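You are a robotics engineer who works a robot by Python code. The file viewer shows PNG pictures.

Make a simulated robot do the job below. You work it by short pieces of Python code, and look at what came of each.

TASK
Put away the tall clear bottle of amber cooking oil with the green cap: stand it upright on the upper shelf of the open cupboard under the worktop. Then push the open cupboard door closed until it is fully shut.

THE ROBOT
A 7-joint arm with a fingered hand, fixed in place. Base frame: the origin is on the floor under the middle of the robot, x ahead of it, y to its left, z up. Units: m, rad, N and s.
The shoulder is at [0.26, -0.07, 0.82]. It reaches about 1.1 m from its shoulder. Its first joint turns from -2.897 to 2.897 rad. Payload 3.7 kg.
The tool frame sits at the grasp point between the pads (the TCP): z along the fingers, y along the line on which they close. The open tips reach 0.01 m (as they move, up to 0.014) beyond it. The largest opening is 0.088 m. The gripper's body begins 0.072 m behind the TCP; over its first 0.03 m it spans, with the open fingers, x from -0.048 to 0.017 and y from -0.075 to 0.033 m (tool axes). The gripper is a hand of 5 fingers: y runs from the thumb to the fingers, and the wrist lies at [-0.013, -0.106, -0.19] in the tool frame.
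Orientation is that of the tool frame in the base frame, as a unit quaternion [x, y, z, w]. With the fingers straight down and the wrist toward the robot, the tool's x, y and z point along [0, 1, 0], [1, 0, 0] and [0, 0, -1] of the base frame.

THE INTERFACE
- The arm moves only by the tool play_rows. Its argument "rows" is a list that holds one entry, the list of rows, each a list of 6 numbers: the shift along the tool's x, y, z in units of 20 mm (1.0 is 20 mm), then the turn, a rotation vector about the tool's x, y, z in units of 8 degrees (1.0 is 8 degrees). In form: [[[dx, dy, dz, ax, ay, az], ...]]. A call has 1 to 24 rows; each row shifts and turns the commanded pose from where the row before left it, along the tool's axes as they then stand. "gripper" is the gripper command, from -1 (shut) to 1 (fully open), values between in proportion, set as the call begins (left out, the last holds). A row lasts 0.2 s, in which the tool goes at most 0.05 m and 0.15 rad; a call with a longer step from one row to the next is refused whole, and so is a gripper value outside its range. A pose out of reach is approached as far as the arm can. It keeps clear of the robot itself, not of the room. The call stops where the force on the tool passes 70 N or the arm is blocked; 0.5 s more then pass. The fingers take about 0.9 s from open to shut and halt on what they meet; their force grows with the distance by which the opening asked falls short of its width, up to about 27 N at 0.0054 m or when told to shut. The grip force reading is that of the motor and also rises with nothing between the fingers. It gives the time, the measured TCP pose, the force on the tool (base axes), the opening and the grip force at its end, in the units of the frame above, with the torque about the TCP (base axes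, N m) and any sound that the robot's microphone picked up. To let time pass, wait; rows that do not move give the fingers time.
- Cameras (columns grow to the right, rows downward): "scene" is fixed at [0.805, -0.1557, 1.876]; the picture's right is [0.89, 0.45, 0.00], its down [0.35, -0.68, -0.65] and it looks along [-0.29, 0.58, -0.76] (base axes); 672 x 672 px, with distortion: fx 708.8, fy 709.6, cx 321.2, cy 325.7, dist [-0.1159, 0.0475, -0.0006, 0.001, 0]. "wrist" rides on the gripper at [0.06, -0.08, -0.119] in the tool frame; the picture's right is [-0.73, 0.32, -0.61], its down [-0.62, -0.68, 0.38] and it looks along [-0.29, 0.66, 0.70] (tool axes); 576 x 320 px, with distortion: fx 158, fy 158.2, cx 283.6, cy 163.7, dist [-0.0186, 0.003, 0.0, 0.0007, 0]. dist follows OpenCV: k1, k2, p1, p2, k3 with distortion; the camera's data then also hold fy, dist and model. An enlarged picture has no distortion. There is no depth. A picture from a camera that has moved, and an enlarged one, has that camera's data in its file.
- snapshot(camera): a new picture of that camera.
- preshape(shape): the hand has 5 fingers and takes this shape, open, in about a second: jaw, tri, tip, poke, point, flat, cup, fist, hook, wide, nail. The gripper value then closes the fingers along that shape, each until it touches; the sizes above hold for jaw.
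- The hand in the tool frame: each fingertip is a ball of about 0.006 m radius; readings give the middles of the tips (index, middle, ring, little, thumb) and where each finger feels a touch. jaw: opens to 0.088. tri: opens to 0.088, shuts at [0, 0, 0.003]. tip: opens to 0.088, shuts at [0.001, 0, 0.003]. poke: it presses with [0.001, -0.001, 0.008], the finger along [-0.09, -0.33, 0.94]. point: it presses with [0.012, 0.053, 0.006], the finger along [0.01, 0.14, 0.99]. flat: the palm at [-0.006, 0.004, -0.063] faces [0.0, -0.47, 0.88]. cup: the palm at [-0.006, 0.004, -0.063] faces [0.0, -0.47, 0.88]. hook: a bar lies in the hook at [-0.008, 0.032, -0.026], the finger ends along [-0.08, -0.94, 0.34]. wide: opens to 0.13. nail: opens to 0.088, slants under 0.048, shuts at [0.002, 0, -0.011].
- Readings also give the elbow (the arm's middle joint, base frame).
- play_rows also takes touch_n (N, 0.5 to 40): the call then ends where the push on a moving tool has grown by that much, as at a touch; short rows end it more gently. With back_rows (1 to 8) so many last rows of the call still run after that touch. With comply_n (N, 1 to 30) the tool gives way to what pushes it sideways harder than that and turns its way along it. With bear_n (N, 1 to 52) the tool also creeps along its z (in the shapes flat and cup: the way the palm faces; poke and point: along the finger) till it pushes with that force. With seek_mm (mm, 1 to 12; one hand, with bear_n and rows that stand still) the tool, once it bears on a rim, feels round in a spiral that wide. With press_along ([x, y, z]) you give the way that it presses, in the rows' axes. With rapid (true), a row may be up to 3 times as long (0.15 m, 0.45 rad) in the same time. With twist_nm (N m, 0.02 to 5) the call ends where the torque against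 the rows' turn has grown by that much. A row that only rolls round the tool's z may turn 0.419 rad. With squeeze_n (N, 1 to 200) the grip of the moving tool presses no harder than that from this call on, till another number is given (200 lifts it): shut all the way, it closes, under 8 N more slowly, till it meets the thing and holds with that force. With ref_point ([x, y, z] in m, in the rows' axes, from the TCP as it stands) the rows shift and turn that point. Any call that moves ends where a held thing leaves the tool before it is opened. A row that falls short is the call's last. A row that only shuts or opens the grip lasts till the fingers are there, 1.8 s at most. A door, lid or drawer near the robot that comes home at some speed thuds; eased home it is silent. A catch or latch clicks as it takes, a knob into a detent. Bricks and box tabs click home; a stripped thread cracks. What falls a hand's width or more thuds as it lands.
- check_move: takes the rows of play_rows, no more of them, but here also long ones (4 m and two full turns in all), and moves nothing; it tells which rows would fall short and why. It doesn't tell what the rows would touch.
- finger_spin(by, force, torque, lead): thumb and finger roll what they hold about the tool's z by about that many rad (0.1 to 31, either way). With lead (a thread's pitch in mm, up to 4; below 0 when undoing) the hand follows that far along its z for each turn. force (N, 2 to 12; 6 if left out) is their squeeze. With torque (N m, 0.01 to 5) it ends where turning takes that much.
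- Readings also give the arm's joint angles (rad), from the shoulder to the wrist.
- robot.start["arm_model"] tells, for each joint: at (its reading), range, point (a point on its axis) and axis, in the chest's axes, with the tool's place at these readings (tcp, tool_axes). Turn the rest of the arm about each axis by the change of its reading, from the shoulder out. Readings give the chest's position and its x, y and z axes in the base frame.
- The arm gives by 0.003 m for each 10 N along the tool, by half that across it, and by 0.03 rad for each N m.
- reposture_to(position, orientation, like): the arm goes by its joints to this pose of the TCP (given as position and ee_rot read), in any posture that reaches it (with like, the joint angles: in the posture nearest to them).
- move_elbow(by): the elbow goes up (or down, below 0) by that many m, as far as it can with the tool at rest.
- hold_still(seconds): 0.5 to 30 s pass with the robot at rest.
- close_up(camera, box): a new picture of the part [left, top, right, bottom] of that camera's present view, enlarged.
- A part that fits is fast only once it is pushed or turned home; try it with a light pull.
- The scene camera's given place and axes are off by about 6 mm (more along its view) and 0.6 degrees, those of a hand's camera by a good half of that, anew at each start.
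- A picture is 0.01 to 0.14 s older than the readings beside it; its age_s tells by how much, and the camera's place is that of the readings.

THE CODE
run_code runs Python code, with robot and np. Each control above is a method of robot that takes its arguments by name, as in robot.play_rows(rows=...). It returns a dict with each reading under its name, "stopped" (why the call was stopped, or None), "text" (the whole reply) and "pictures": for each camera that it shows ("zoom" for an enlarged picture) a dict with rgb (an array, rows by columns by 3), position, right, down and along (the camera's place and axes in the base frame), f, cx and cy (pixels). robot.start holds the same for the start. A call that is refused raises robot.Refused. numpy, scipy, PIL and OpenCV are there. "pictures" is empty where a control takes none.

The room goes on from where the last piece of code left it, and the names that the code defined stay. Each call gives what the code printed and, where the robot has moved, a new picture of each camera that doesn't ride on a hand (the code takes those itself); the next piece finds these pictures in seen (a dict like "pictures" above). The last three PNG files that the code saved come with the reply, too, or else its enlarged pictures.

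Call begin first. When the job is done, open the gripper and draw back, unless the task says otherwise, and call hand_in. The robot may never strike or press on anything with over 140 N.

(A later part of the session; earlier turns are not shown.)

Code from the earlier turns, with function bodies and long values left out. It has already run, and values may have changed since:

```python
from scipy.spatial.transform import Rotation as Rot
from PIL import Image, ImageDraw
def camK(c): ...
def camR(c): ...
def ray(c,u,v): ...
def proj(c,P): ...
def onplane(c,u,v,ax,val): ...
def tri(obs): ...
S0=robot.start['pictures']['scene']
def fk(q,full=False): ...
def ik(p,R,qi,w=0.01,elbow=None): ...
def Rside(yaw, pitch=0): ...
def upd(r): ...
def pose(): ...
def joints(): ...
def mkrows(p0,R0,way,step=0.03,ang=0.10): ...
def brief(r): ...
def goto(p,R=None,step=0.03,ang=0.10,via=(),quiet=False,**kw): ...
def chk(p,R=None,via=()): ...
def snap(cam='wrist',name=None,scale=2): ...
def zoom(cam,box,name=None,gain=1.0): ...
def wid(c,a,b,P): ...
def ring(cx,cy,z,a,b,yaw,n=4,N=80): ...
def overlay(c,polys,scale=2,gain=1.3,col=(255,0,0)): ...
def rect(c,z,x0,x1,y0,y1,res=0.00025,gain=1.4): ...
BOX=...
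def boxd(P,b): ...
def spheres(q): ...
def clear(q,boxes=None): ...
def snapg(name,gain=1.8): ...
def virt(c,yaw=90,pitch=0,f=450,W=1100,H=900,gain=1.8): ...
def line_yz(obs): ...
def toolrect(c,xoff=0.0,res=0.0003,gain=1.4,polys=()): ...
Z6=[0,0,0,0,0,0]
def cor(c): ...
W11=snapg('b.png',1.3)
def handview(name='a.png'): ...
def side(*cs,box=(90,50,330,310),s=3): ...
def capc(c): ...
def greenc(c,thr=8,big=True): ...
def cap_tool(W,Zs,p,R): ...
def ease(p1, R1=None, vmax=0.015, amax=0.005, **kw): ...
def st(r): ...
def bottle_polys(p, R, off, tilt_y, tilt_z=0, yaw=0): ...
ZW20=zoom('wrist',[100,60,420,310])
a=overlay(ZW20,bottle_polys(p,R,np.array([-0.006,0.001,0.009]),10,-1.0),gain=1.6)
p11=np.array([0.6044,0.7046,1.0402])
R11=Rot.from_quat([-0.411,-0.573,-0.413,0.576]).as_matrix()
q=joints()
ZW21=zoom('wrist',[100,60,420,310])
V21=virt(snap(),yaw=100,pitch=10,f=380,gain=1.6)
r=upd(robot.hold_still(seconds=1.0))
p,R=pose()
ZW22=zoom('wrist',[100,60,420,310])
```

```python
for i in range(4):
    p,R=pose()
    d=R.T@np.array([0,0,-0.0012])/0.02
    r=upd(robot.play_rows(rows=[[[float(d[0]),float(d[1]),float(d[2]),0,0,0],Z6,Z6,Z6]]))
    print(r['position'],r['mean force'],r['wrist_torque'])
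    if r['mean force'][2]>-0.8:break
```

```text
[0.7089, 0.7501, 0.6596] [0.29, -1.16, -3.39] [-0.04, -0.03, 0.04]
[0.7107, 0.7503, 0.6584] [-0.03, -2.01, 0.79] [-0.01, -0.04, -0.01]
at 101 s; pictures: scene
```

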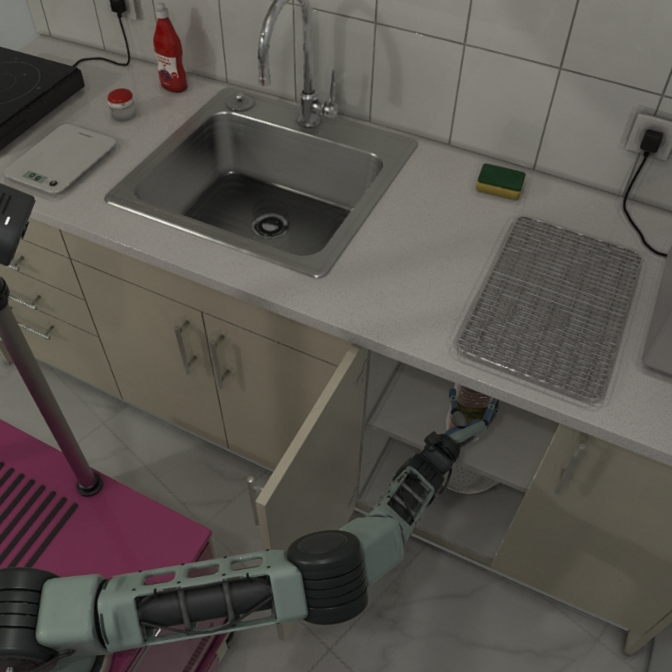

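```python
def nudge(dv,n0=3,**kw):
    p,R=pose();d=R.T@np.array(dv)/0.02
    r=upd(robot.play_rows(rows=[[[float(d[0]),float(d[1]),float(d[2]),0,0,0]]+[Z6]*n0],**kw))
    print(r['stopped'],r['position'],r.get('mean force'),r['wrist_torque'],r['width'],r['grip_force']);return r
for i in range(4):
    r=nudge([0,-0.0012,0])
    if r['mean force'][1]>-0.7:break
```

```text
None [0.711, 0.7498, 0.6588] [-0.13, -2.19, 1.47] [-0.01, -0.08, 0.01] 0.0778 27.1
None [0.7097, 0.7475, 0.659] [-0.83, -1.69, 0.19] [0.02, 0.02, 0.03] 0.0794 26.7
None [0.7114, 0.7461, 0.6589] [-0.61, -1.64, -1.17] [0.02, 0.06, 0.05] 0.0777 26.6
None [0.7105, 0.7463, 0.6579] [-0.92, -0.22, -1.98] [0.01, 0.01, 0.07] 0.078 26.8
at 105 s; pictures: scene
```

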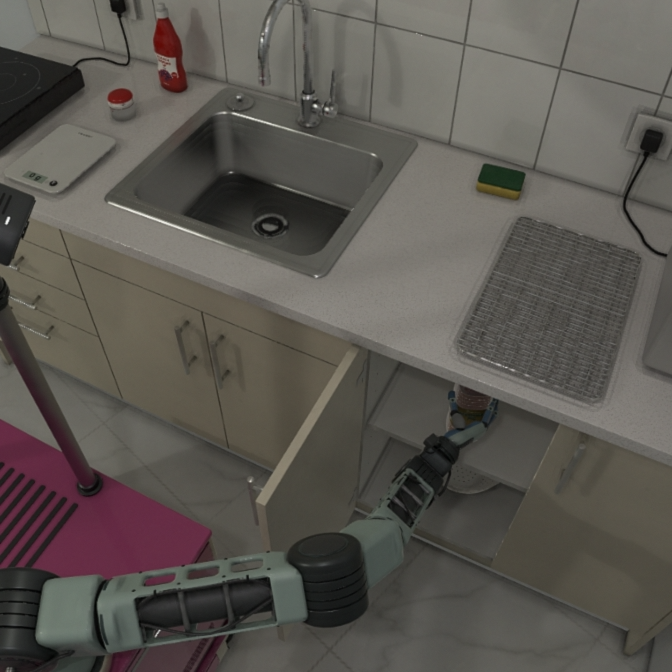

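```python
r=nudge([0,0,-0.0007])
r=nudge([0,0,0],squeeze_n=8,gripper=-1)
r=nudge([0,0,0],squeeze_n=2,gripper=-1)
r=nudge([0,0,0],gripper=0.40)
r=nudge([0,0,0],gripper=0.85);brief(r)
p,R=pose()
ZW23=zoom('wrist',[100,60,420,310])
overlay(ZW23,bottle_polys(p,R,np.array([-0.006,0.001,0.010]),10.5,-1.0),gain=1.6).save('c.png')
```

```text
None [0.711, 0.7465, 0.6574] [-1.23, -0.86, 0.15] [0.03, -0.06, -0.03] 0.0795 27.4
None [0.7103, 0.7465, 0.6586] [-0.87, -0.69, 0.56] [0.06, -0.04, 0.02] 0.0796 7.8
None [0.7103, 0.747, 0.6586] [0.62, 0.34, -0.02] [0.02, -0.07, 0.01] 0.0783 2.4
None [0.7115, 0.7459, 0.6572] [1.41, -0.24, 0.08] [0.0, -0.06, 0.0] 0.0885 0.0
None [0.7116, 0.7465, 0.657] [0.41, -0.12, 0.08] [0.01, 0.0, 0.02] 0.1211 0.1
stopped: None | clock=111.9 position=[0.7116, 0.7465, 0.657] ee_rot=[-0.363, -0.529, -0.435, 0.632] wrist_force=[0.4, 0.8, 0.0] wrist_torque=[0.01, 0.0, 0.02] width=0.1211 grip_force=0.1 joint angles=[-0.541, 1.442, 0.806, 1.246, -0.728, -0.845, 1.36] elbow=[0.6434, 0.1973, 0.8508]
    mean force: [0.41, -0.12, 0.08]
    joints allow a turn about the tool's z of: [2.269, -1.396]
at 112 s; pictures: scene, c.png
```

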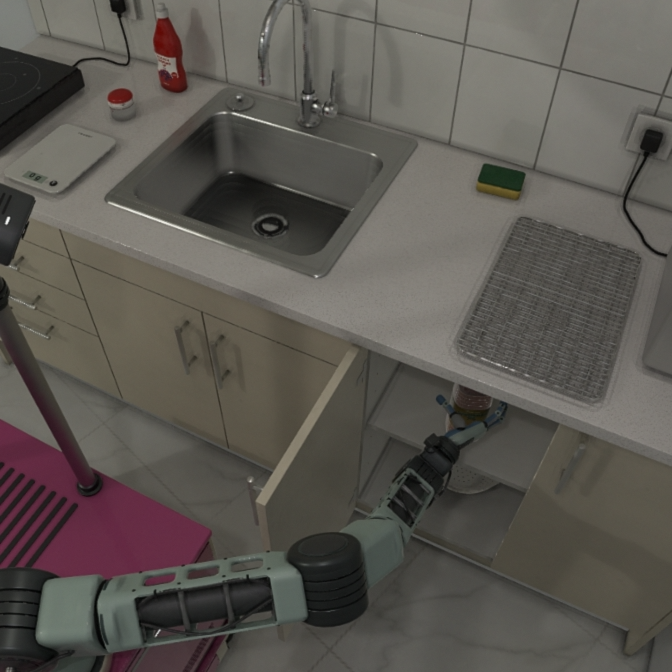

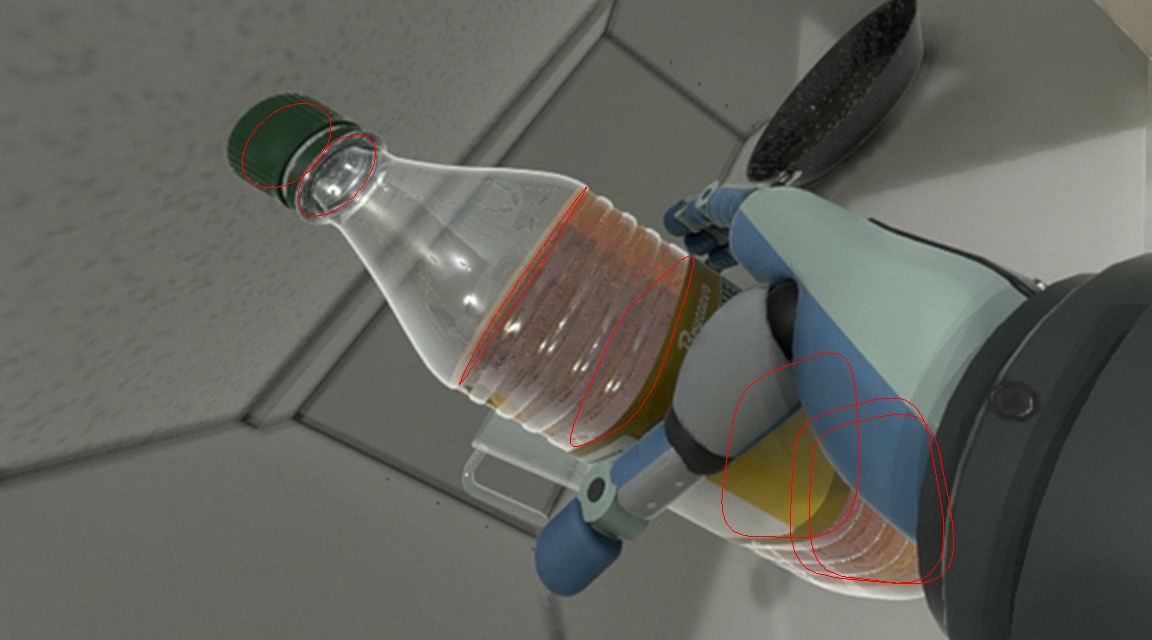

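```python
p,R=pose()
r=goto([0.732,0.685,0.662],R,step=0.008,touch_n=4,quiet=True);st(r)
r=goto([0.73,0.52,0.70],Rside(110,5),step=0.02,via=[([0.73,0.62,0.675],Rside(110,-5))],quiet=True);st(r)
W24=snap()
V24=virt(W24,yaw=90,pitch=5,f=450,gain=1.6);Image.fromarray(V24['rgb']).save('b.png')
ZS=zoom('scene',[330,320,600,590],'a.png',1.5)
```

```text
None 114.9 [0.7301, 0.6852, 0.6609] [-0.2, 0.2, 0.3] [0.04, -0.04, 0.01] 0.1211 0.1 None (array([158.45, 154.08]), 400)
     [-0.422, 1.393, 0.796, 1.407, -0.768, -0.901, 1.361] {'door': (0.083, 'upper'), 'top': (0.15, 'cam'), 'rdoor': (0.069, 'palm'), 'lcab': (0.132, 'wrist'), 'shelf': (0.072, 'flange'), 'fridge': (0.264, 'elbow'), 'dhandle': (0.11, 'upper')}
None 117.3 [0.7303, 0.5192, 0.7005] [0.3, 0.3, -0.4] [-0.02, 0.04, -0.04] 0.1211 0.1 None (array([184.81, 165.11]), 105)
     [-0.171, 1.068, 0.717, 1.892, -0.689, -0.881, 1.22] {'door': (0.102, 'wrist'), 'top': (0.166, 'palm'), 'rdoor': (0.109, 'palm'), 'lcab': (0.224, 'flange'), 'shelf': (0.192, 'palm'), 'fridge': (0.146, 'elbow'), 'dhandle': (0.122, 'wrist')}
at 117 s; pictures: scene, b.png, a.png
```

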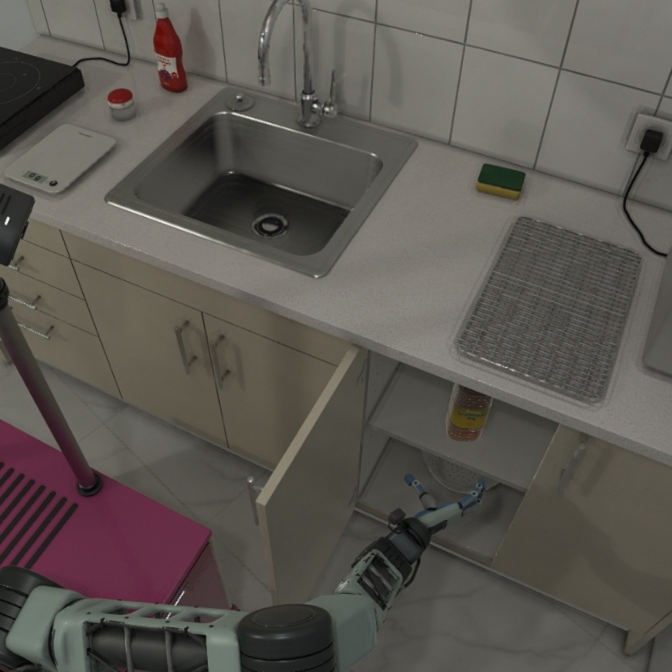

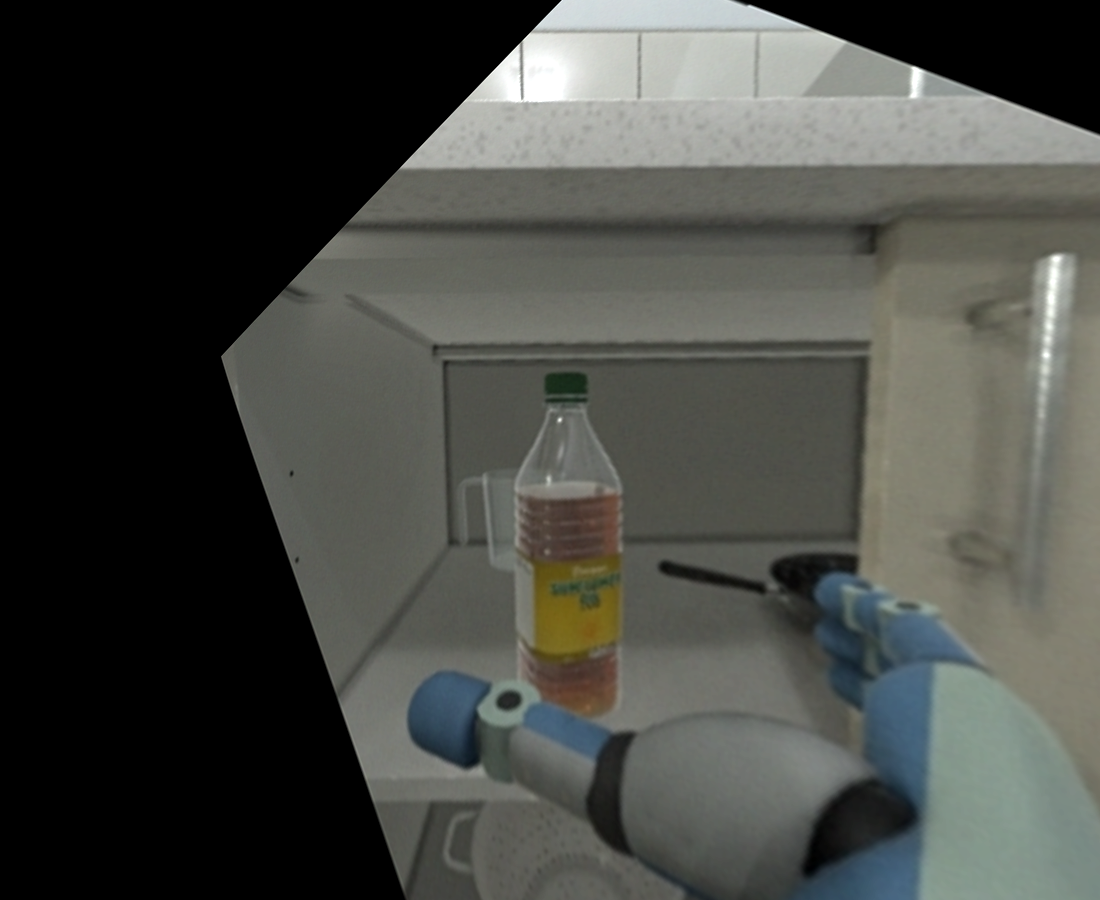

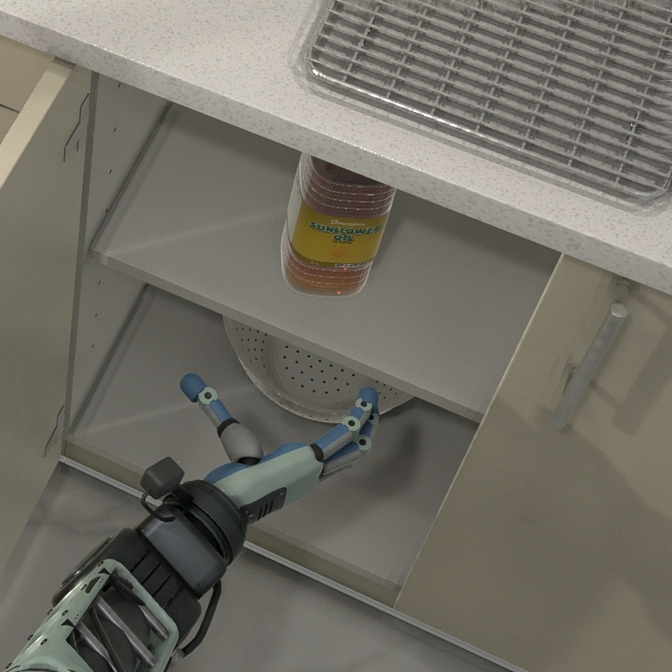

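```python
r=goto([0.70,0.50,1.06],Rside(105,10),step=0.025,via=[([0.73,0.50,0.80],Rside(110,5)),([0.72,0.50,0.96],Rside(110,5))],quiet=True);st(r)
r=upd(robot.preshape(shape='jaw'))
r=upd(robot.play_rows(rows=[[Z6]*5],gripper=-0.95,squeeze_n=10));brief(r);print(r['fingertips'])
H=np.array([0.492,0.640])
def door_frame(th):
    # th: opening angle in deg; e along the door, n the push direction
    a=-np.radians(th);e=np.array([np.cos(a),np.sin(a),0]);n=np.array([-np.sin(a),np.cos(a),0]);return e,n
def push_pose(th,r=0.26,off=0.016,z=0.79):
    e,n=door_frame(th);s=th/90
    p=np.array([H[0],H[1],z])+r*e-off*n
    return p,Rside(115-80*s,12+23*s)
def door_clear(q,th):
    e,n=door_frame(th);out=[]
    for c,rad,nm in spheres(q):
        d=c-np.array([H[0],H[1],0]);l=np.array([d@e,d@n,d[2]])
        out.append((round(float(min(boxd(l,([0,-0.006,0.14],[0.40,0.016,0.872])),boxd(l,([0.345,-0.045,0.68],[0.37,0,0.85])))-rad),3),nm))
    return min(out)
BOX['pole']=([0.05,0.18,0.6],[0.13,0.26,1.3]);BOX['cart']=([-0.4,-0.26,0],[0.37,0.26,0.61])
FIX={k:v for k,v in BOX.items() if k not in('door','dhandle','shelf')}
q=joints()
for P,Rr in [([0.55,0.44,1.08],Rside(70,25)),([0.42,0.38,1.05],Rside(35,35)),([0.42,0.38,0.9],Rside(35,35))]:
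    q,e1,e2=ik(np.array(P),Rr,q);print(P,q.round(2),round(e1,4),fk(q,True)[2][3].round(2),door_clear(q,89),{k:v for k,v in clear(q,FIX).items() if v[0]<0.1})
for th in (90,75,60,45,30,15,0):
    P,Rr=push_pose(th);q,e1,e2=ik(P,Rr,q);print(th,P.round(3),q.round(2),round(e1,4),fk(q,True)[2][3].round(2),door_clear(q,th),{k:v for k,v in clear(q,FIX).items() if v[0]<0.1})
```

```text
None 121.2 [0.7003, 0.4988, 1.0608] [-0.4, 0.2, -1.1] [0.0, 0.01, 0.01] 0.1211 0.0 None None
     [0.082, 0.408, 1.051, 1.876, -0.571, -0.347, 1.62] {'door': (0.177, 'wrist'), 'top': (0.163, 'palm'), 'rdoor': (0.225, 'palm'), 'lcab': (0.274, 'flange'), 'shelf': (0.52, 'palm'), 'fridge': (0.232, 'elbow'), 'dhandle': (0.206, 'wrist')}
stopped: None | clock=128.4 position=[0.7004, 0.4988, 1.0607] ee_rot=[0.467, 0.607, 0.39, -0.511] wrist_force=[0.2, -0.5, 0.8] wrist_torque=[-0.01, 0.01, -0.01] width=0.0032 grip_force=0.1 joint angles=[0.082, 0.408, 1.049, 1.876, -0.571, -0.347, 1.62] elbow=[0.4681, -0.0497, 1.2422]
    mean force: [-0.05, -0.06, -0.08]
    joints allow a turn about the tool's z of: [2.967, -6.283]
[[0.0052, 0.0086, 0.0038], [-0.0092, 0.0052, 0.0029], [-0.0227, 0.0086, -0.0007], [-0.0355, 0.0099, -0.01], [0.0005, -0.005, 0.0011]]
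[0.55, 0.44, 1.08] [-0.22 -0.12  0.94  2.08  1.63 -0.55  0.  ] 0.0 [ 0.22 -0.04  1.29] (0.183, 'palm') {}
[0.42, 0.38, 1.05] [ 0.12 -0.32  1.52  1.98  2.32 -1.26 -0.13] 0.0 [ 0.12 -0.01  1.26] (0.173, 'palm') {'pole': (-0.019, 'fore')}
[0.42, 0.38, 0.9] [ 0.41 -0.55  1.78  2.19  2.42 -0.94  0.05] 0.0 [0.05 0.07 1.21] (0.052, 'palm') {'pole': (-0.07, 'fore0')}
90 [0.476 0.38  0.79 ] [ 0.68 -0.78  1.94  2.27  2.43 -0.61  0.18] 0.0 [0.02 0.17 1.14] (-0.01, 'palm') {'pole': (-0.07, 'fore0')}
75 [0.544 0.385 0.79 ] [ 0.73 -1.06  1.7   2.36  2.37 -0.02  0.14] 0.0 [-0.02  0.23  1.04] (-0.008, 'palm') {'pole': (-0.06, 'upper')}
60 [0.608 0.407 0.79 ] [ 0.93 -1.3   1.59  2.36  2.56  0.51 -0.05] 0.0 [0.02 0.31 0.94] (-0.006, 'palm') {'pole': (-0.075, 'upper')}
45 [0.665 0.445 0.79 ] [ 1.15 -1.37  1.6   2.27  2.71  0.87 -0.17] 0.0 [0.11 0.36 0.91] (-0.005, 'palm') {'pole': (-0.061, 'upper')}
30 [0.709 0.496 0.79 ] [ 1.33 -1.4   1.64  2.09  2.79  1.12 -0.24] 0.0 [0.19 0.39 0.9 ] (-0.003, 'palm') {'pole': (0.006, 'upper')}
15 [0.739 0.557 0.79 ] [ 1.49 -1.41  1.68  1.87  2.84  1.28 -0.27] 0.0 [0.26 0.39 0.89] (-0.002, 'palm') {'top': (0.07, 'palm'), 'rdoor': (0.083, 'palm'), 'pole': (0.057, 'upper')}
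0 [0.752 0.624 0.79 ] [ 1.63 -1.4   1.76  1.6   2.84  1.37 -0.29] 0.0 [0.33 0.39 0.89] (-0.001, 'palm') {'top': (0.043, 'palm'), 'rdoor': (0.042, 'palm'), 'lcab': (0.093, 'fore0'), 'pole': (0.091, 'upper')}
at 128 s; pictures: scene
```

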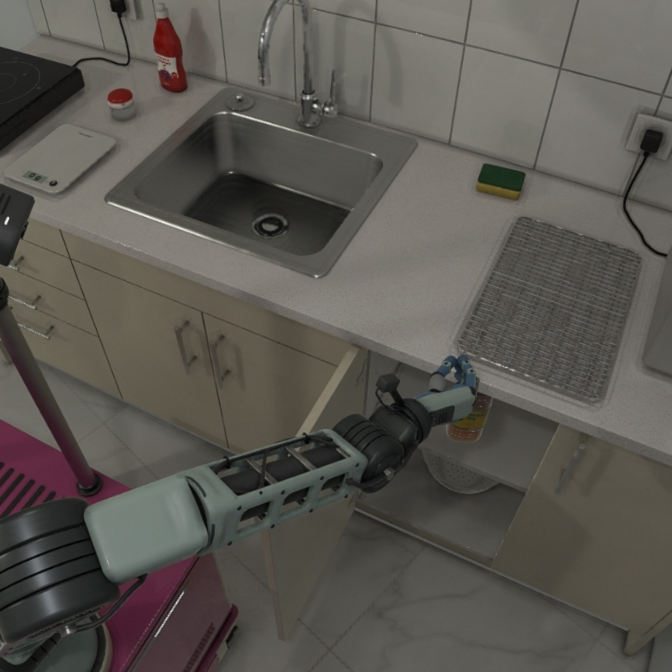

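```python
def ik_up(P,Rr,q):
    for k in range(6):
        el=fk(q,True)[2][3]+[0.02,-0.01,0.15]
        q,e1,e2=ik(P,Rr,q,w=0.02,elbow=el)
    return ik(P,Rr,q)
def make_push(y0,y1,p0,p1,z=0.79,r=0.26):
    def f(th,off=0.016,r=r,z=z):
        e,n=door_frame(th);s=th/90
        return np.array([H[0],H[1],z])+r*e-off*n,Rside(y1+(y0-y1)*s,p1+(p0-p1)*s)
    return f
for par in ((25,105,40,12),(20,100,50,15)):
    f=make_push(*par);q=joints();print(par)
    P0,R0_=f(90,0.06)
    for P,Rr in [([0.55,0.44,1.08],Rside(65,25)),(P0+[0,0,0.25],R0_),(P0,R0_)]:
        q,e1,e2=ik_up(np.array(P),Rr,q);print(np.round(P,3),q.round(2),round(e1,4),fk(q,True)[2][3].round(2),door_clear(q,89),{k:v for k,v in clear(q,FIX).items() if v[0]<0.1})
    for th in (90,75,60,45,30,15,0):
        P,Rr=f(th);q,e1,e2=ik_up(P,Rr,q);print(th,P.round(3),q.round(2),round(e1,4),fk(q,True)[2][3].round(2),door_clear(q,th),{k:v for k,v in clear(q,FIX).items() if v[0]<0.1})
```

```text
(25, 105, 40, 12)
[0.55 0.44 1.08] [-1.07 -0.05  0.2   2.06  1.63 -0.76  0.01] 0.0 [ 0.26 -0.05  1.29] (0.182, 'palm') {}
[0.432 0.38  1.04 ] [-1.04  0.11  0.6   1.89  2.17 -1.7   0.11] 0.0 [0.28 0.02 1.28] (0.165, 'palm') {'pole': (0.075, 'fore0')}
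[0.432 0.38  0.79 ] [-1.34  0.43  0.3   2.17  2.1  -1.39  0.62] 0.0 [0.3  0.16 1.23] (0.025, 'palm') {'pole': (0.063, 'elbow')}
90 [0.476 0.38  0.79 ] [-1.25  0.43  0.3   2.16  2.03 -1.36  0.59] 0.0 [0.32 0.15 1.23] (-0.003, 'palm') {'pole': (0.083, 'elbow')}
75 [0.544 0.385 0.79 ] [-1.09  0.41  0.32  2.26  1.66 -1.21  0.63] 0.0 [0.35 0.13 1.23] (-0.001, 'palm') {}
60 [0.608 0.407 0.79 ] [-0.93  0.42  0.31  2.29  1.23 -1.07  0.72] 0.0 [0.39 0.12 1.23] (0.001, 'palm') {}
45 [0.665 0.445 0.79 ] [-0.8   0.48  0.28  2.23  0.8  -0.95  0.85] 0.0 [0.43 0.12 1.21] (0.003, 'palm') {}
30 [0.709 0.496 0.79 ] [-0.72  0.57  0.25  2.09  0.37 -0.85  1.03] 0.0 [0.47 0.13 1.19] (0.004, 'palm') {}
15 [0.739 0.557 0.79 ] [-0.69  0.68  0.22  1.9  -0.05 -0.77  1.28] 0.0 [0.5  0.14 1.16] (0.006, 'palm') {'top': (0.074, 'palm'), 'rdoor': (0.092, 'palm')}
0 [0.752 0.624 0.79 ] [-0.7   0.81  0.2   1.67 -0.47 -0.73  1.6 ] 0.0 [0.53 0.17 1.11] (0.007, 'palm') {'top': (0.043, 'palm'), 'rdoor': (0.047, 'palm')}
(20, 100, 50, 15)
[0.55 0.44 1.08] [-1.07 -0.05  0.2   2.06  1.63 -0.76  0.01] 0.0 [ 0.26 -0.05  1.29] (0.182, 'palm') {}
[0.432 0.38  1.04 ] [-1.05  0.15  0.56  1.78  2.31 -1.77  0.01] 0.0 [0.29 0.03 1.28] (0.171, 'palm') {'pole': (0.088, 'fore0')}
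[0.432 0.38  0.79 ] [-1.29  0.42  0.31  2.09  2.26 -1.39  0.44] 0.0 [0.31 0.15 1.23] (0.027, 'palm') {'top': (0.092, 'wrist'), 'lcab': (0.094, 'wrist'), 'pole': (0.074, 'elbow')}
90 [0.476 0.38  0.79 ] [-1.2   0.43  0.31  2.08  2.2  -1.36  0.4 ] 0.0 [0.33 0.15 1.23] (-0.003, 'palm') {'top': (0.093, 'wrist'), 'lcab': (0.095, 'wrist'), 'pole': (0.093, 'elbow')}
75 [0.544 0.385 0.79 ] [-1.07  0.4   0.33  2.18  1.86 -1.2   0.42] 0.0 [0.35 0.13 1.23] (0.0, 'palm') {}
60 [0.608 0.407 0.79 ] [-0.94  0.42  0.32  2.21  1.47 -1.05  0.49] 0.0 [0.38 0.12 1.23] (0.003, 'palm') {}
45 [0.665 0.445 0.79 ] [-0.83  0.47  0.3   2.17  1.05 -0.91  0.63] 0.0 [0.42 0.12 1.22] (0.006, 'palm') {}
30 [0.709 0.496 0.79 ] [-0.75  0.55  0.26  2.07  0.61 -0.79  0.83] 0.0 [0.46 0.13 1.19] (0.008, 'palm') {}
15 [0.739 0.557 0.79 ] [-0.72  0.66  0.23  1.9   0.16 -0.71  1.11] 0.0 [0.49 0.15 1.16] (0.009, 'palm') {'top': (0.073, 'palm'), 'rdoor': (0.097, 'palm')}
0 [0.752 0.624 0.79 ] [-0.72  0.78  0.2   1.69 -0.29 -0.68  1.45] 0.0 [0.52 0.17 1.12] (0.01, 'palm') {'top': (0.042, 'palm'), 'rdoor': (0.05, 'palm')}
at 128 s; pictures: none, as the robot has not moved
```

```python
push=make_push(25,105,40,12)
def st2(r,th):
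    q=joints()
    print(r['stopped'],r['clock'],r['position'],r['wrist_force'],r['wrist_torque'],r.get('touch'),[l for l in r['text'].split('\n') if 'sound' in l or 'reach' in l or 'heard' in l])
    print('    ',q,r['elbow'],door_clear(q,th),{k:v for k,v in clear(q,FIX).items() if v[0]<0.12})
P0,R0_=push(90,0.06)
r=goto([0.57,0.45,1.04],Rside(68,25),step=0.025,ang=0.08,quiet=True);st2(r,89)
r=goto([0.48,0.41,1.02],Rside(42,35),step=0.025,ang=0.08,quiet=True);st2(r,89)
```

```text
None 130.8 [0.5708, 0.4523, 1.0413] [-0.7, 0.3, -0.5] [-0.02, 0.01, 0.01] None []
     [-0.658  0.012  0.569  2.1    1.459 -0.693  0.159] [0.2779, -0.0234, 1.2859] (0.148, 'flange') {}
None 133.3 [0.4793, 0.4091, 1.0171] [0.1, 1.0, -0.2] [-0.01, -0.02, 0.01] None []
     [-0.826  0.073  0.719  2.03   1.939 -1.349  0.07 ] [0.2827, -0.0042, 1.2836] (0.123, 'palm') {'pole': (0.093, 'fore0')}
at 133 s; pictures: scene
```

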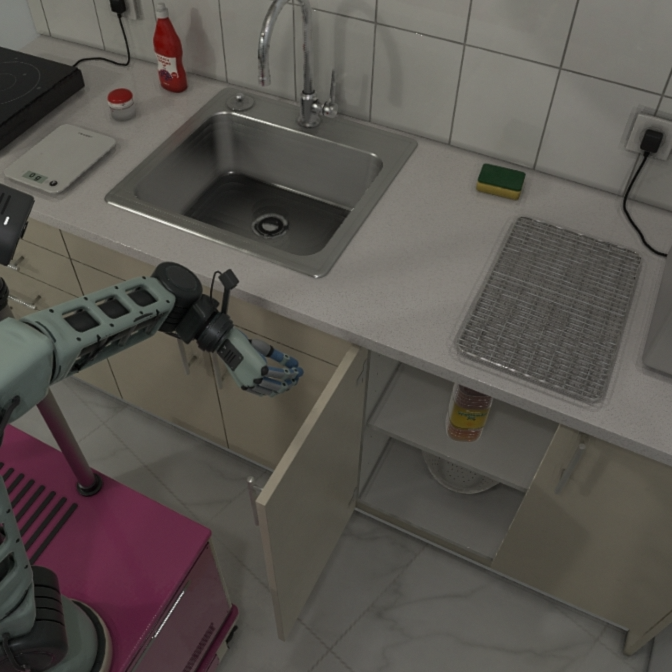

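```python
r=goto([0.435,0.39,0.93],Rside(27,40),step=0.02,ang=0.06,via=[([0.44,0.39,0.99],Rside(30,40))],quiet=True);st2(r,89)
W25=snap()
def door_polys(th):
    e,n=door_frame(th);h=np.array([H[0],H[1],0]);Z=np.array([0,0,1.])
    def seg(a,b):return np.linspace(a,b,20)
    out=[]
    for o in (0,0.018):
        c=[h+o*n+Z*0.87,h+o*n+0.397*e+Z*0.87,h+o*n+0.397*e+Z*0.14,h+o*n+Z*0.14]
        out.append(np.vstack([seg(c[i],c[(i+1)%4]) for i in range(4)]))
    return out
overlay(W25,door_polys(90),gain=1.5).save('b.png')
```

```text
None 135.3 [0.4369, 0.3923, 0.9299] [0.3, 0.2, 0.0] [-0.02, 0.0, 0.01] None []
     [-0.949  0.267  0.744  2.039  2.089 -1.614  0.361] [0.3259, 0.0707, 1.2622] (0.071, 'palm') {'pole': (0.099, 'fore')}
at 135 s; pictures: scene, b.png
```

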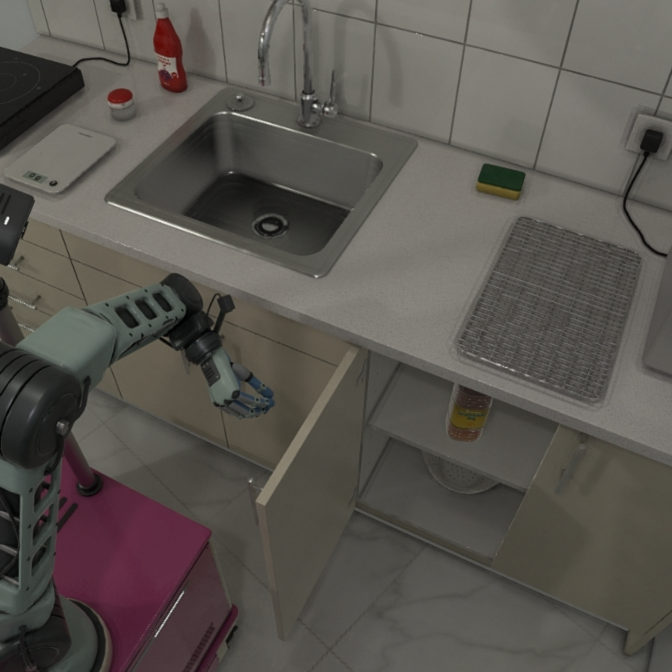

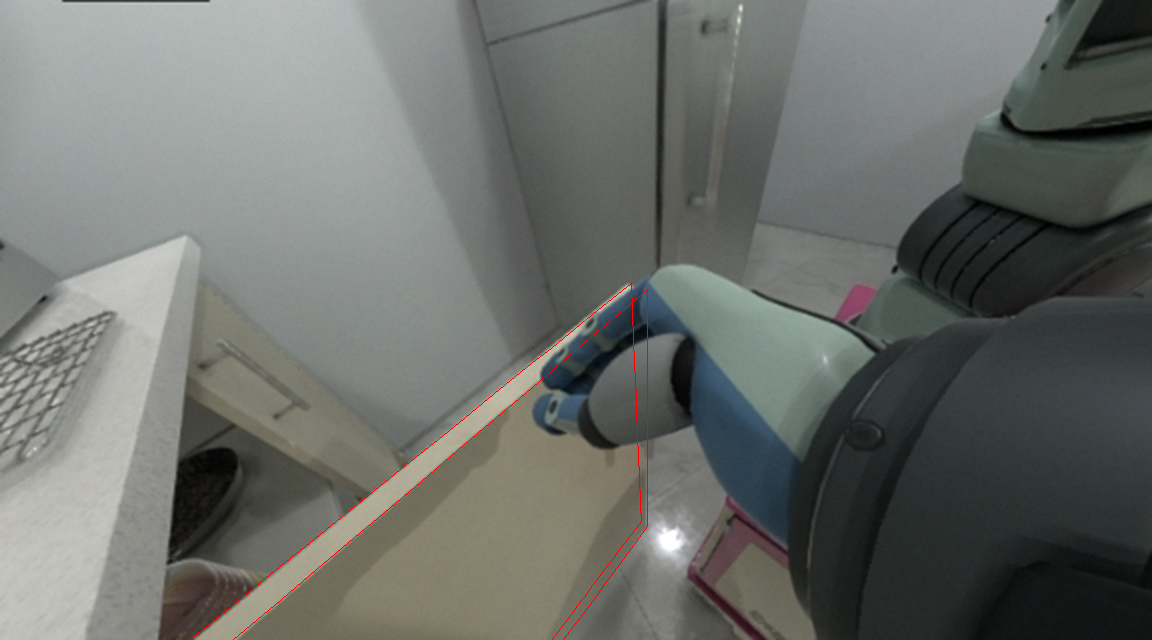

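```python
P0,R0_=push(90,0.05,z=0.80)
r=goto(P0,R0_,step=0.02,quiet=True);st2(r,90)
P1,R1=push(90,0.010,z=0.80)
r=goto(P1,R1,step=0.005,touch_n=8,quiet=True);st2(r,90)
def arc(t0,t1,dth=1.5,off=0.010,**kw):
    n=int(np.ceil(abs(t1-t0)/dth));ths=np.linspace(t0,t1,n+1)[1:]
    way=[push(t,off,z=0.80) for t in ths]
    return goto(*way[-1],via=way[:-1],quiet=True,**kw)
r=arc(90,78,touch_n=15);st2(r,78)
```

```text
None 137.2 [0.4406, 0.3785, 0.7997] [0.2, 0.4, 0.1] [0.0, -0.04, 0.02] None []
     [-1.016  0.478  0.679  2.168  2.011 -1.545  0.679] [0.3664, 0.1534, 1.2187] (0.013, 'palm') {'top': (0.109, 'wrist'), 'lcab': (0.107, 'wrist'), 'pole': (0.112, 'wrist')}
None 139.4 [0.4827, 0.3799, 0.7994] [0.8, 0.6, -0.4] [0.0, -0.03, 0.0] None []
     [-0.953  0.471  0.648  2.159  1.957 -1.496  0.618] [0.3797, 0.1404, 1.221] (-0.009, 'palm') {'top': (0.109, 'wrist'), 'lcab': (0.107, 'wrist')}
None 142.1 [0.5359, 0.3849, 0.8022] [0.6, -0.8, 0.8] [0.0, 0.03, 0.0] None []
     [-0.878  0.435  0.602  2.236  1.698 -1.356  0.606] [0.3895, 0.1204, 1.2272] (-0.005, 'palm') {}
at 142 s; pictures: scene
```

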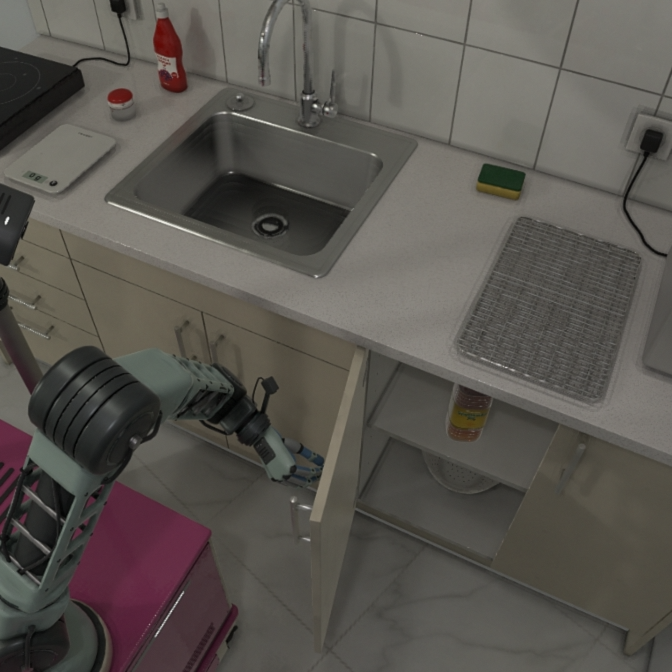

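```python
r=arc(78,60,touch_n=12);st2(r,60)
if not r['stopped']:
    r=arc(60,40,touch_n=12);st2(r,40)
Sx=snap('scene')
overlay(cor(Sx),door_polys(40),gain=1.3).crop((500,600,1300,1300)).save('a.png')
```

```text
None 145.8 [0.6138, 0.4083, 0.7981] [-0.5, -0.1, 0.8] [0.0, -0.01, 0.0] None []
     [-0.745  0.442  0.518  2.274  1.232 -1.136  0.654] [0.4155, 0.1031, 1.2261] (-0.004, 'palm') {}
None 150.5 [0.6836, 0.4662, 0.8016] [0.2, 0.3, -0.1] [0.0, 0.03, 0.0] None []
     [-0.602  0.525  0.478  2.178  0.682 -0.955  0.782] [0.4672, 0.096, 1.2049] (-0.001, 'palm') {}
at 151 s; pictures: scene, a.png
```

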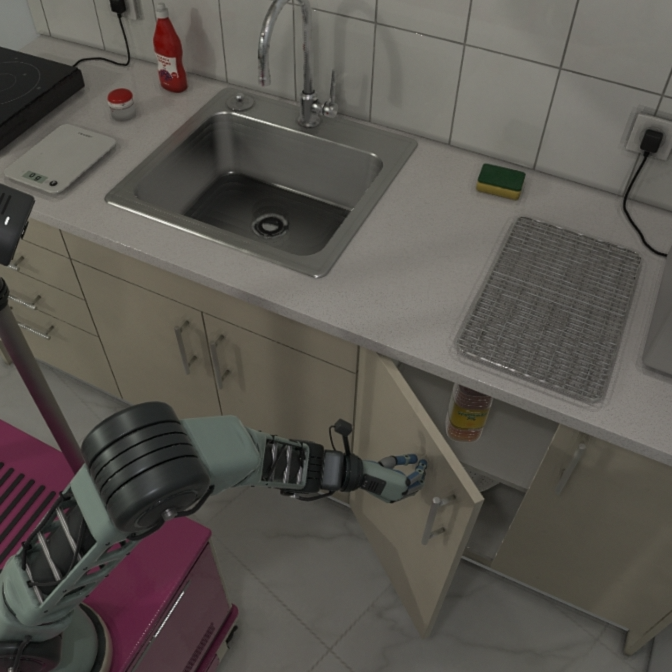

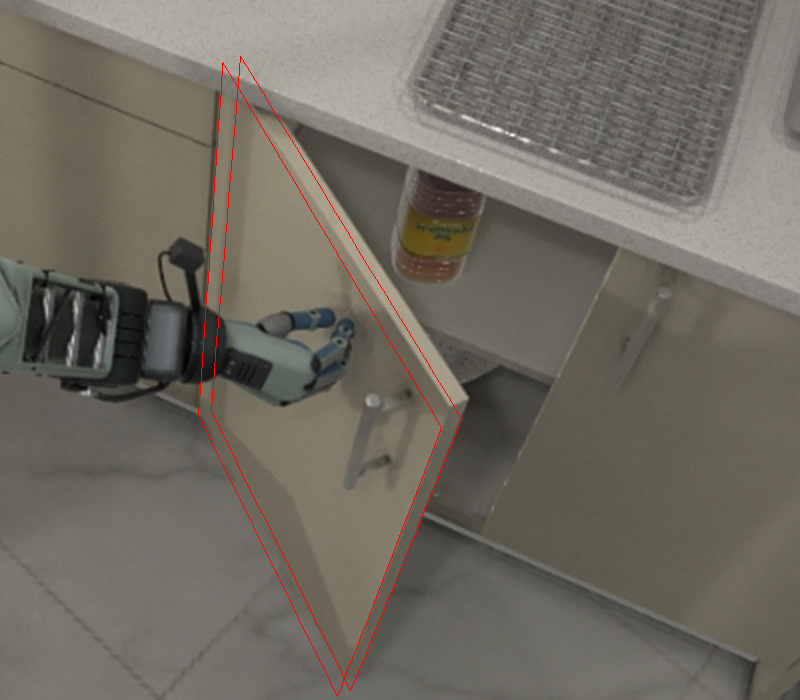

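```python
r=arc(40,22,touch_n=12);st2(r,22)
if not r['stopped']:
    r=arc(22,7,touch_n=10);st2(r,7);print(r['text'])
ZD=zoom('scene',[330,330,630,630],'a.png',1.4)
```

```text
None 154.3 [0.7294, 0.5324, 0.8006] [-0.5, -0.9, 0.3] [0.0, 0.03, 0.02] None []
     [-0.475  0.67   0.531  1.988  0.223 -0.813  0.923] [0.5347, 0.097, 1.1632] (0.001, 'palm') {'top': (0.089, 'palm')}
None 157.4 [0.7472, 0.5986, 0.7996] [-0.4, 0.6, -0.3] [-0.02, 0.0, -0.01] None ['heard: click']
     [-0.393  0.834  0.648  1.777 -0.134 -0.667  1.035] [0.5899, 0.0947, 1.1079] (0.002, 'palm') {'top': (0.04, 'palm'), 'rdoor': (0.062, 'palm')}
clock: 157.4
position: [0.7472, 0.5986, 0.7996]
ee_rot: [0.516, 0.596, 0.401, -0.466]
wrist_force: [-0.4, 0.6, -0.3]
wrist_torque: [-0.02, 0.0, -0.01]
width: 0.0036
grip_force: 0.1
shape: jaw
fingertips: [[0.0042, 0.0074, 0.0028], [-0.0094, 0.0082, 0.0023], [-0.0227, 0.0086, -0.0007], [-0.0355, 0.0099, -0.01], [0.0001, -0.0079, 0.002]]
joint angles: [-0.393, 0.834, 0.648, 1.777, -0.134, -0.667, 1.035]
elbow: [0.5899, 0.0947, 1.1079]
joints allow a turn about the tool's z of: [3.491, -5.236]
chest position: [0.2622, 0.0001, 0.8196]
chest axes: [[1.0, 0.0, -0.0012], [0.0, 1.0, -0.0006], [0.0012, 0.0006, 1.0]]
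heard: click
at 157 s; pictures: scene, a.png
```

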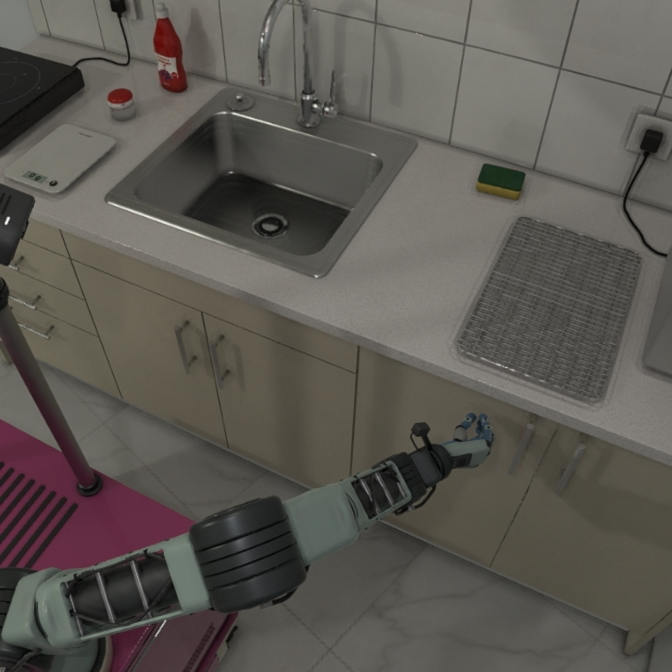

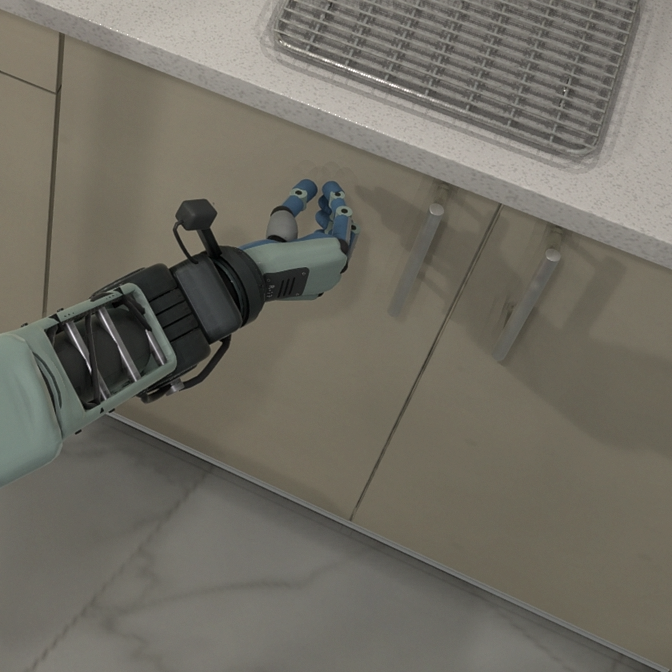

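```python
p,R=pose()
r=goto([0.75,0.64,0.80],Rside(105,12),step=0.003,touch_n=4);
ZD2=zoom('scene',[330,330,630,630],'a.png',1.4)
print(np.abs(ZD2['rgb'][180:520,380:600].astype(int)-ZD['rgb'][180:520,380:600].astype(int)).mean())
```

```text
stopped: stopped in row 12: the force on the tool changed by as much as was asked; the commanded pose now lies on the row's line, as far along as the tool got | clock=160.3 position=[0.7528, 0.6245, 0.7991] ee_rot=[0.484, 0.612, 0.387, -0.492] wrist_force=[0.0, -2.2, 0.5] wrist_torque=[0.02, 0.03, -0.01] width=0.0026 grip_force=0.1 joint angles=[-0.37, 0.913, 0.71, 1.679, -0.278, -0.599, 1.077] elbow=[0.6115, 0.0964, 1.0795]
    touch: [[0.0075, 0.0058, 0.0097], -, -, -, -]
    joints allow a turn about the tool's z of: [3.316, -5.411]
    stopped in row 12: the force on the tool changed by as much as was asked; the commanded pose now lies on the row's line, as far along as the tool got
1.2647682709447414
at 160 s; pictures: scene, a.png
```

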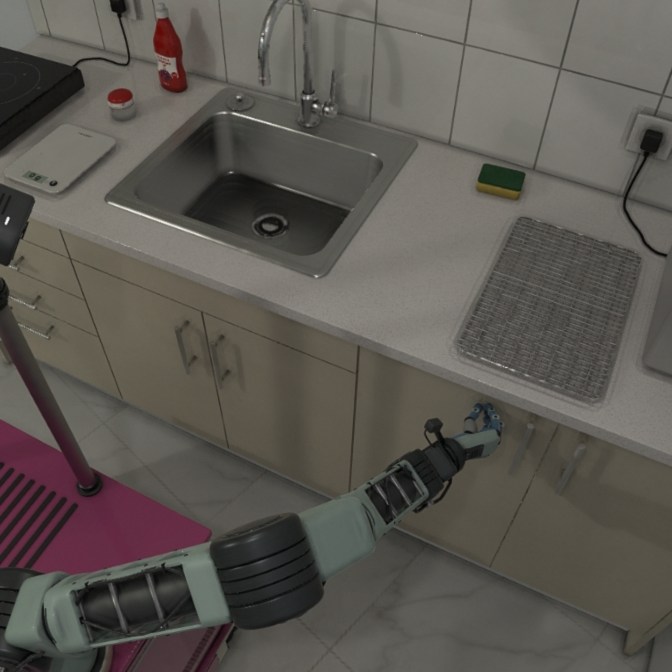

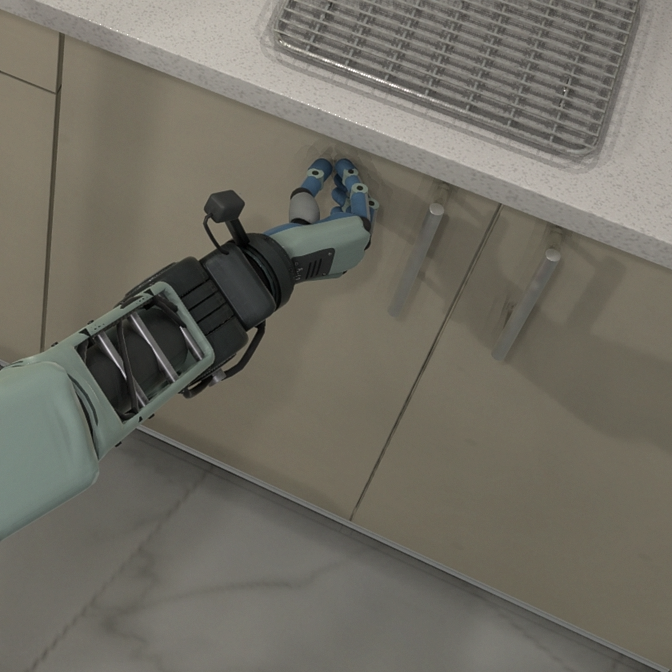

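```python
r=goto([0.72,0.50,0.82],Rside(100,15),step=0.015,via=[([0.75,0.58,0.80],Rside(105,12))],quiet=True);st2(r,0)
r=goto([0.64,0.42,1.02],Rside(88,22),step=0.025,gripper=1,squeeze_n=200,quiet=True);st2(r,0)
r=upd(robot.hold_still(seconds=2));brief(r)
ZE=zoom('scene',[330,330,630,630],'a.png',1.4)
SE=snap('scene')
Image.fromarray(np.hstack([S0['rgb'],SE['rgb']])).save('b.png')
```

```text
None 162.4 [0.7184, 0.5007, 0.8203] [0.2, 0.2, 0.0] [0.03, 0.0, -0.02] None []
     [-0.18   0.707  0.749  2.037 -0.255 -0.723  1.086] [0.578, 0.0155, 1.1536] (0.119, 'palm') {'top': (0.103, 'palm')}
None 164.9 [0.6396, 0.4205, 1.023] [0.4, -0.1, -0.6] [-0.02, 0.02, 0.02] None []
     [-0.073  0.019  0.799  2.168  0.08  -0.305  1.246] [0.2946, -0.0366, 1.2847] (0.265, 'palm') {}
stopped: None | clock=166.9 position=[0.6393, 0.421, 1.0226] ee_rot=[0.596, 0.577, 0.401, -0.388] wrist_force=[-0.9, 0.2, -0.9] wrist_torque=[-0.02, -0.03, -0.02] width=0.0829 grip_force=0.1 joint angles=[-0.075, 0.021, 0.801, 2.168, 0.084, -0.307, 1.243] elbow=[0.2946, -0.0366, 1.2847]
    mean force: [0.17, -0.05, -0.03]
at 167 s; pictures: scene, a.png, b.png
```

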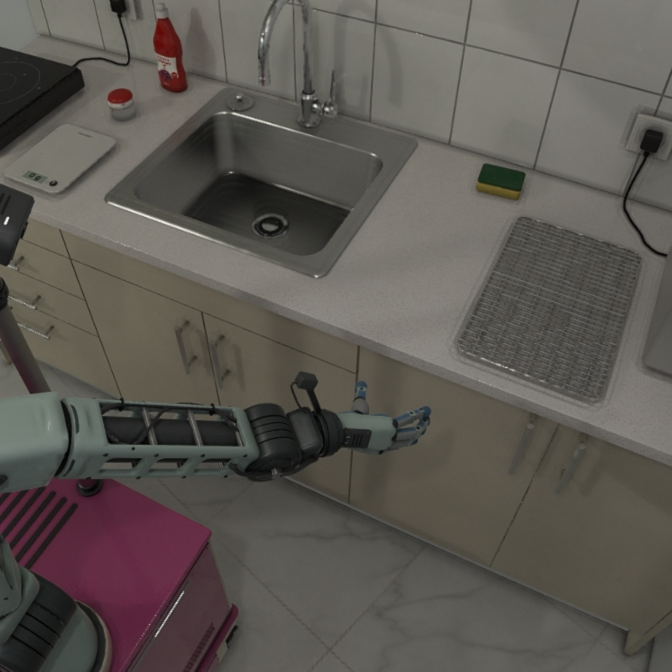

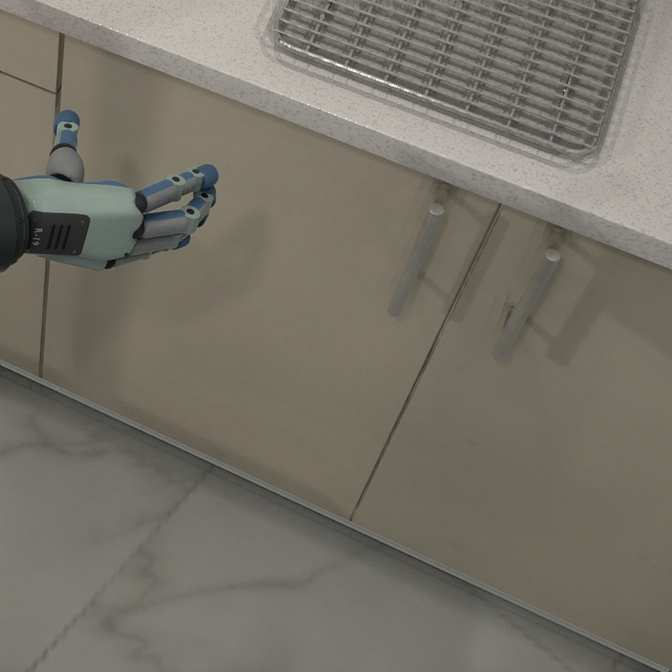

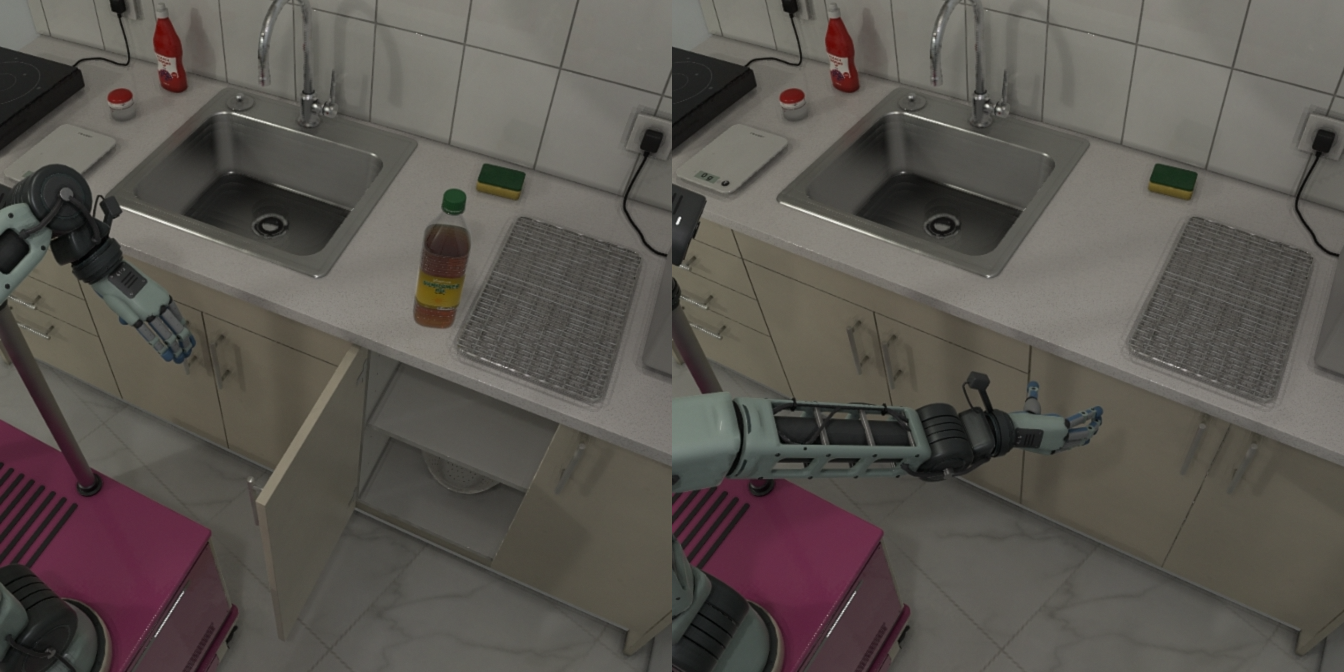

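Request:
hand_in()

```text
Handed in.
```

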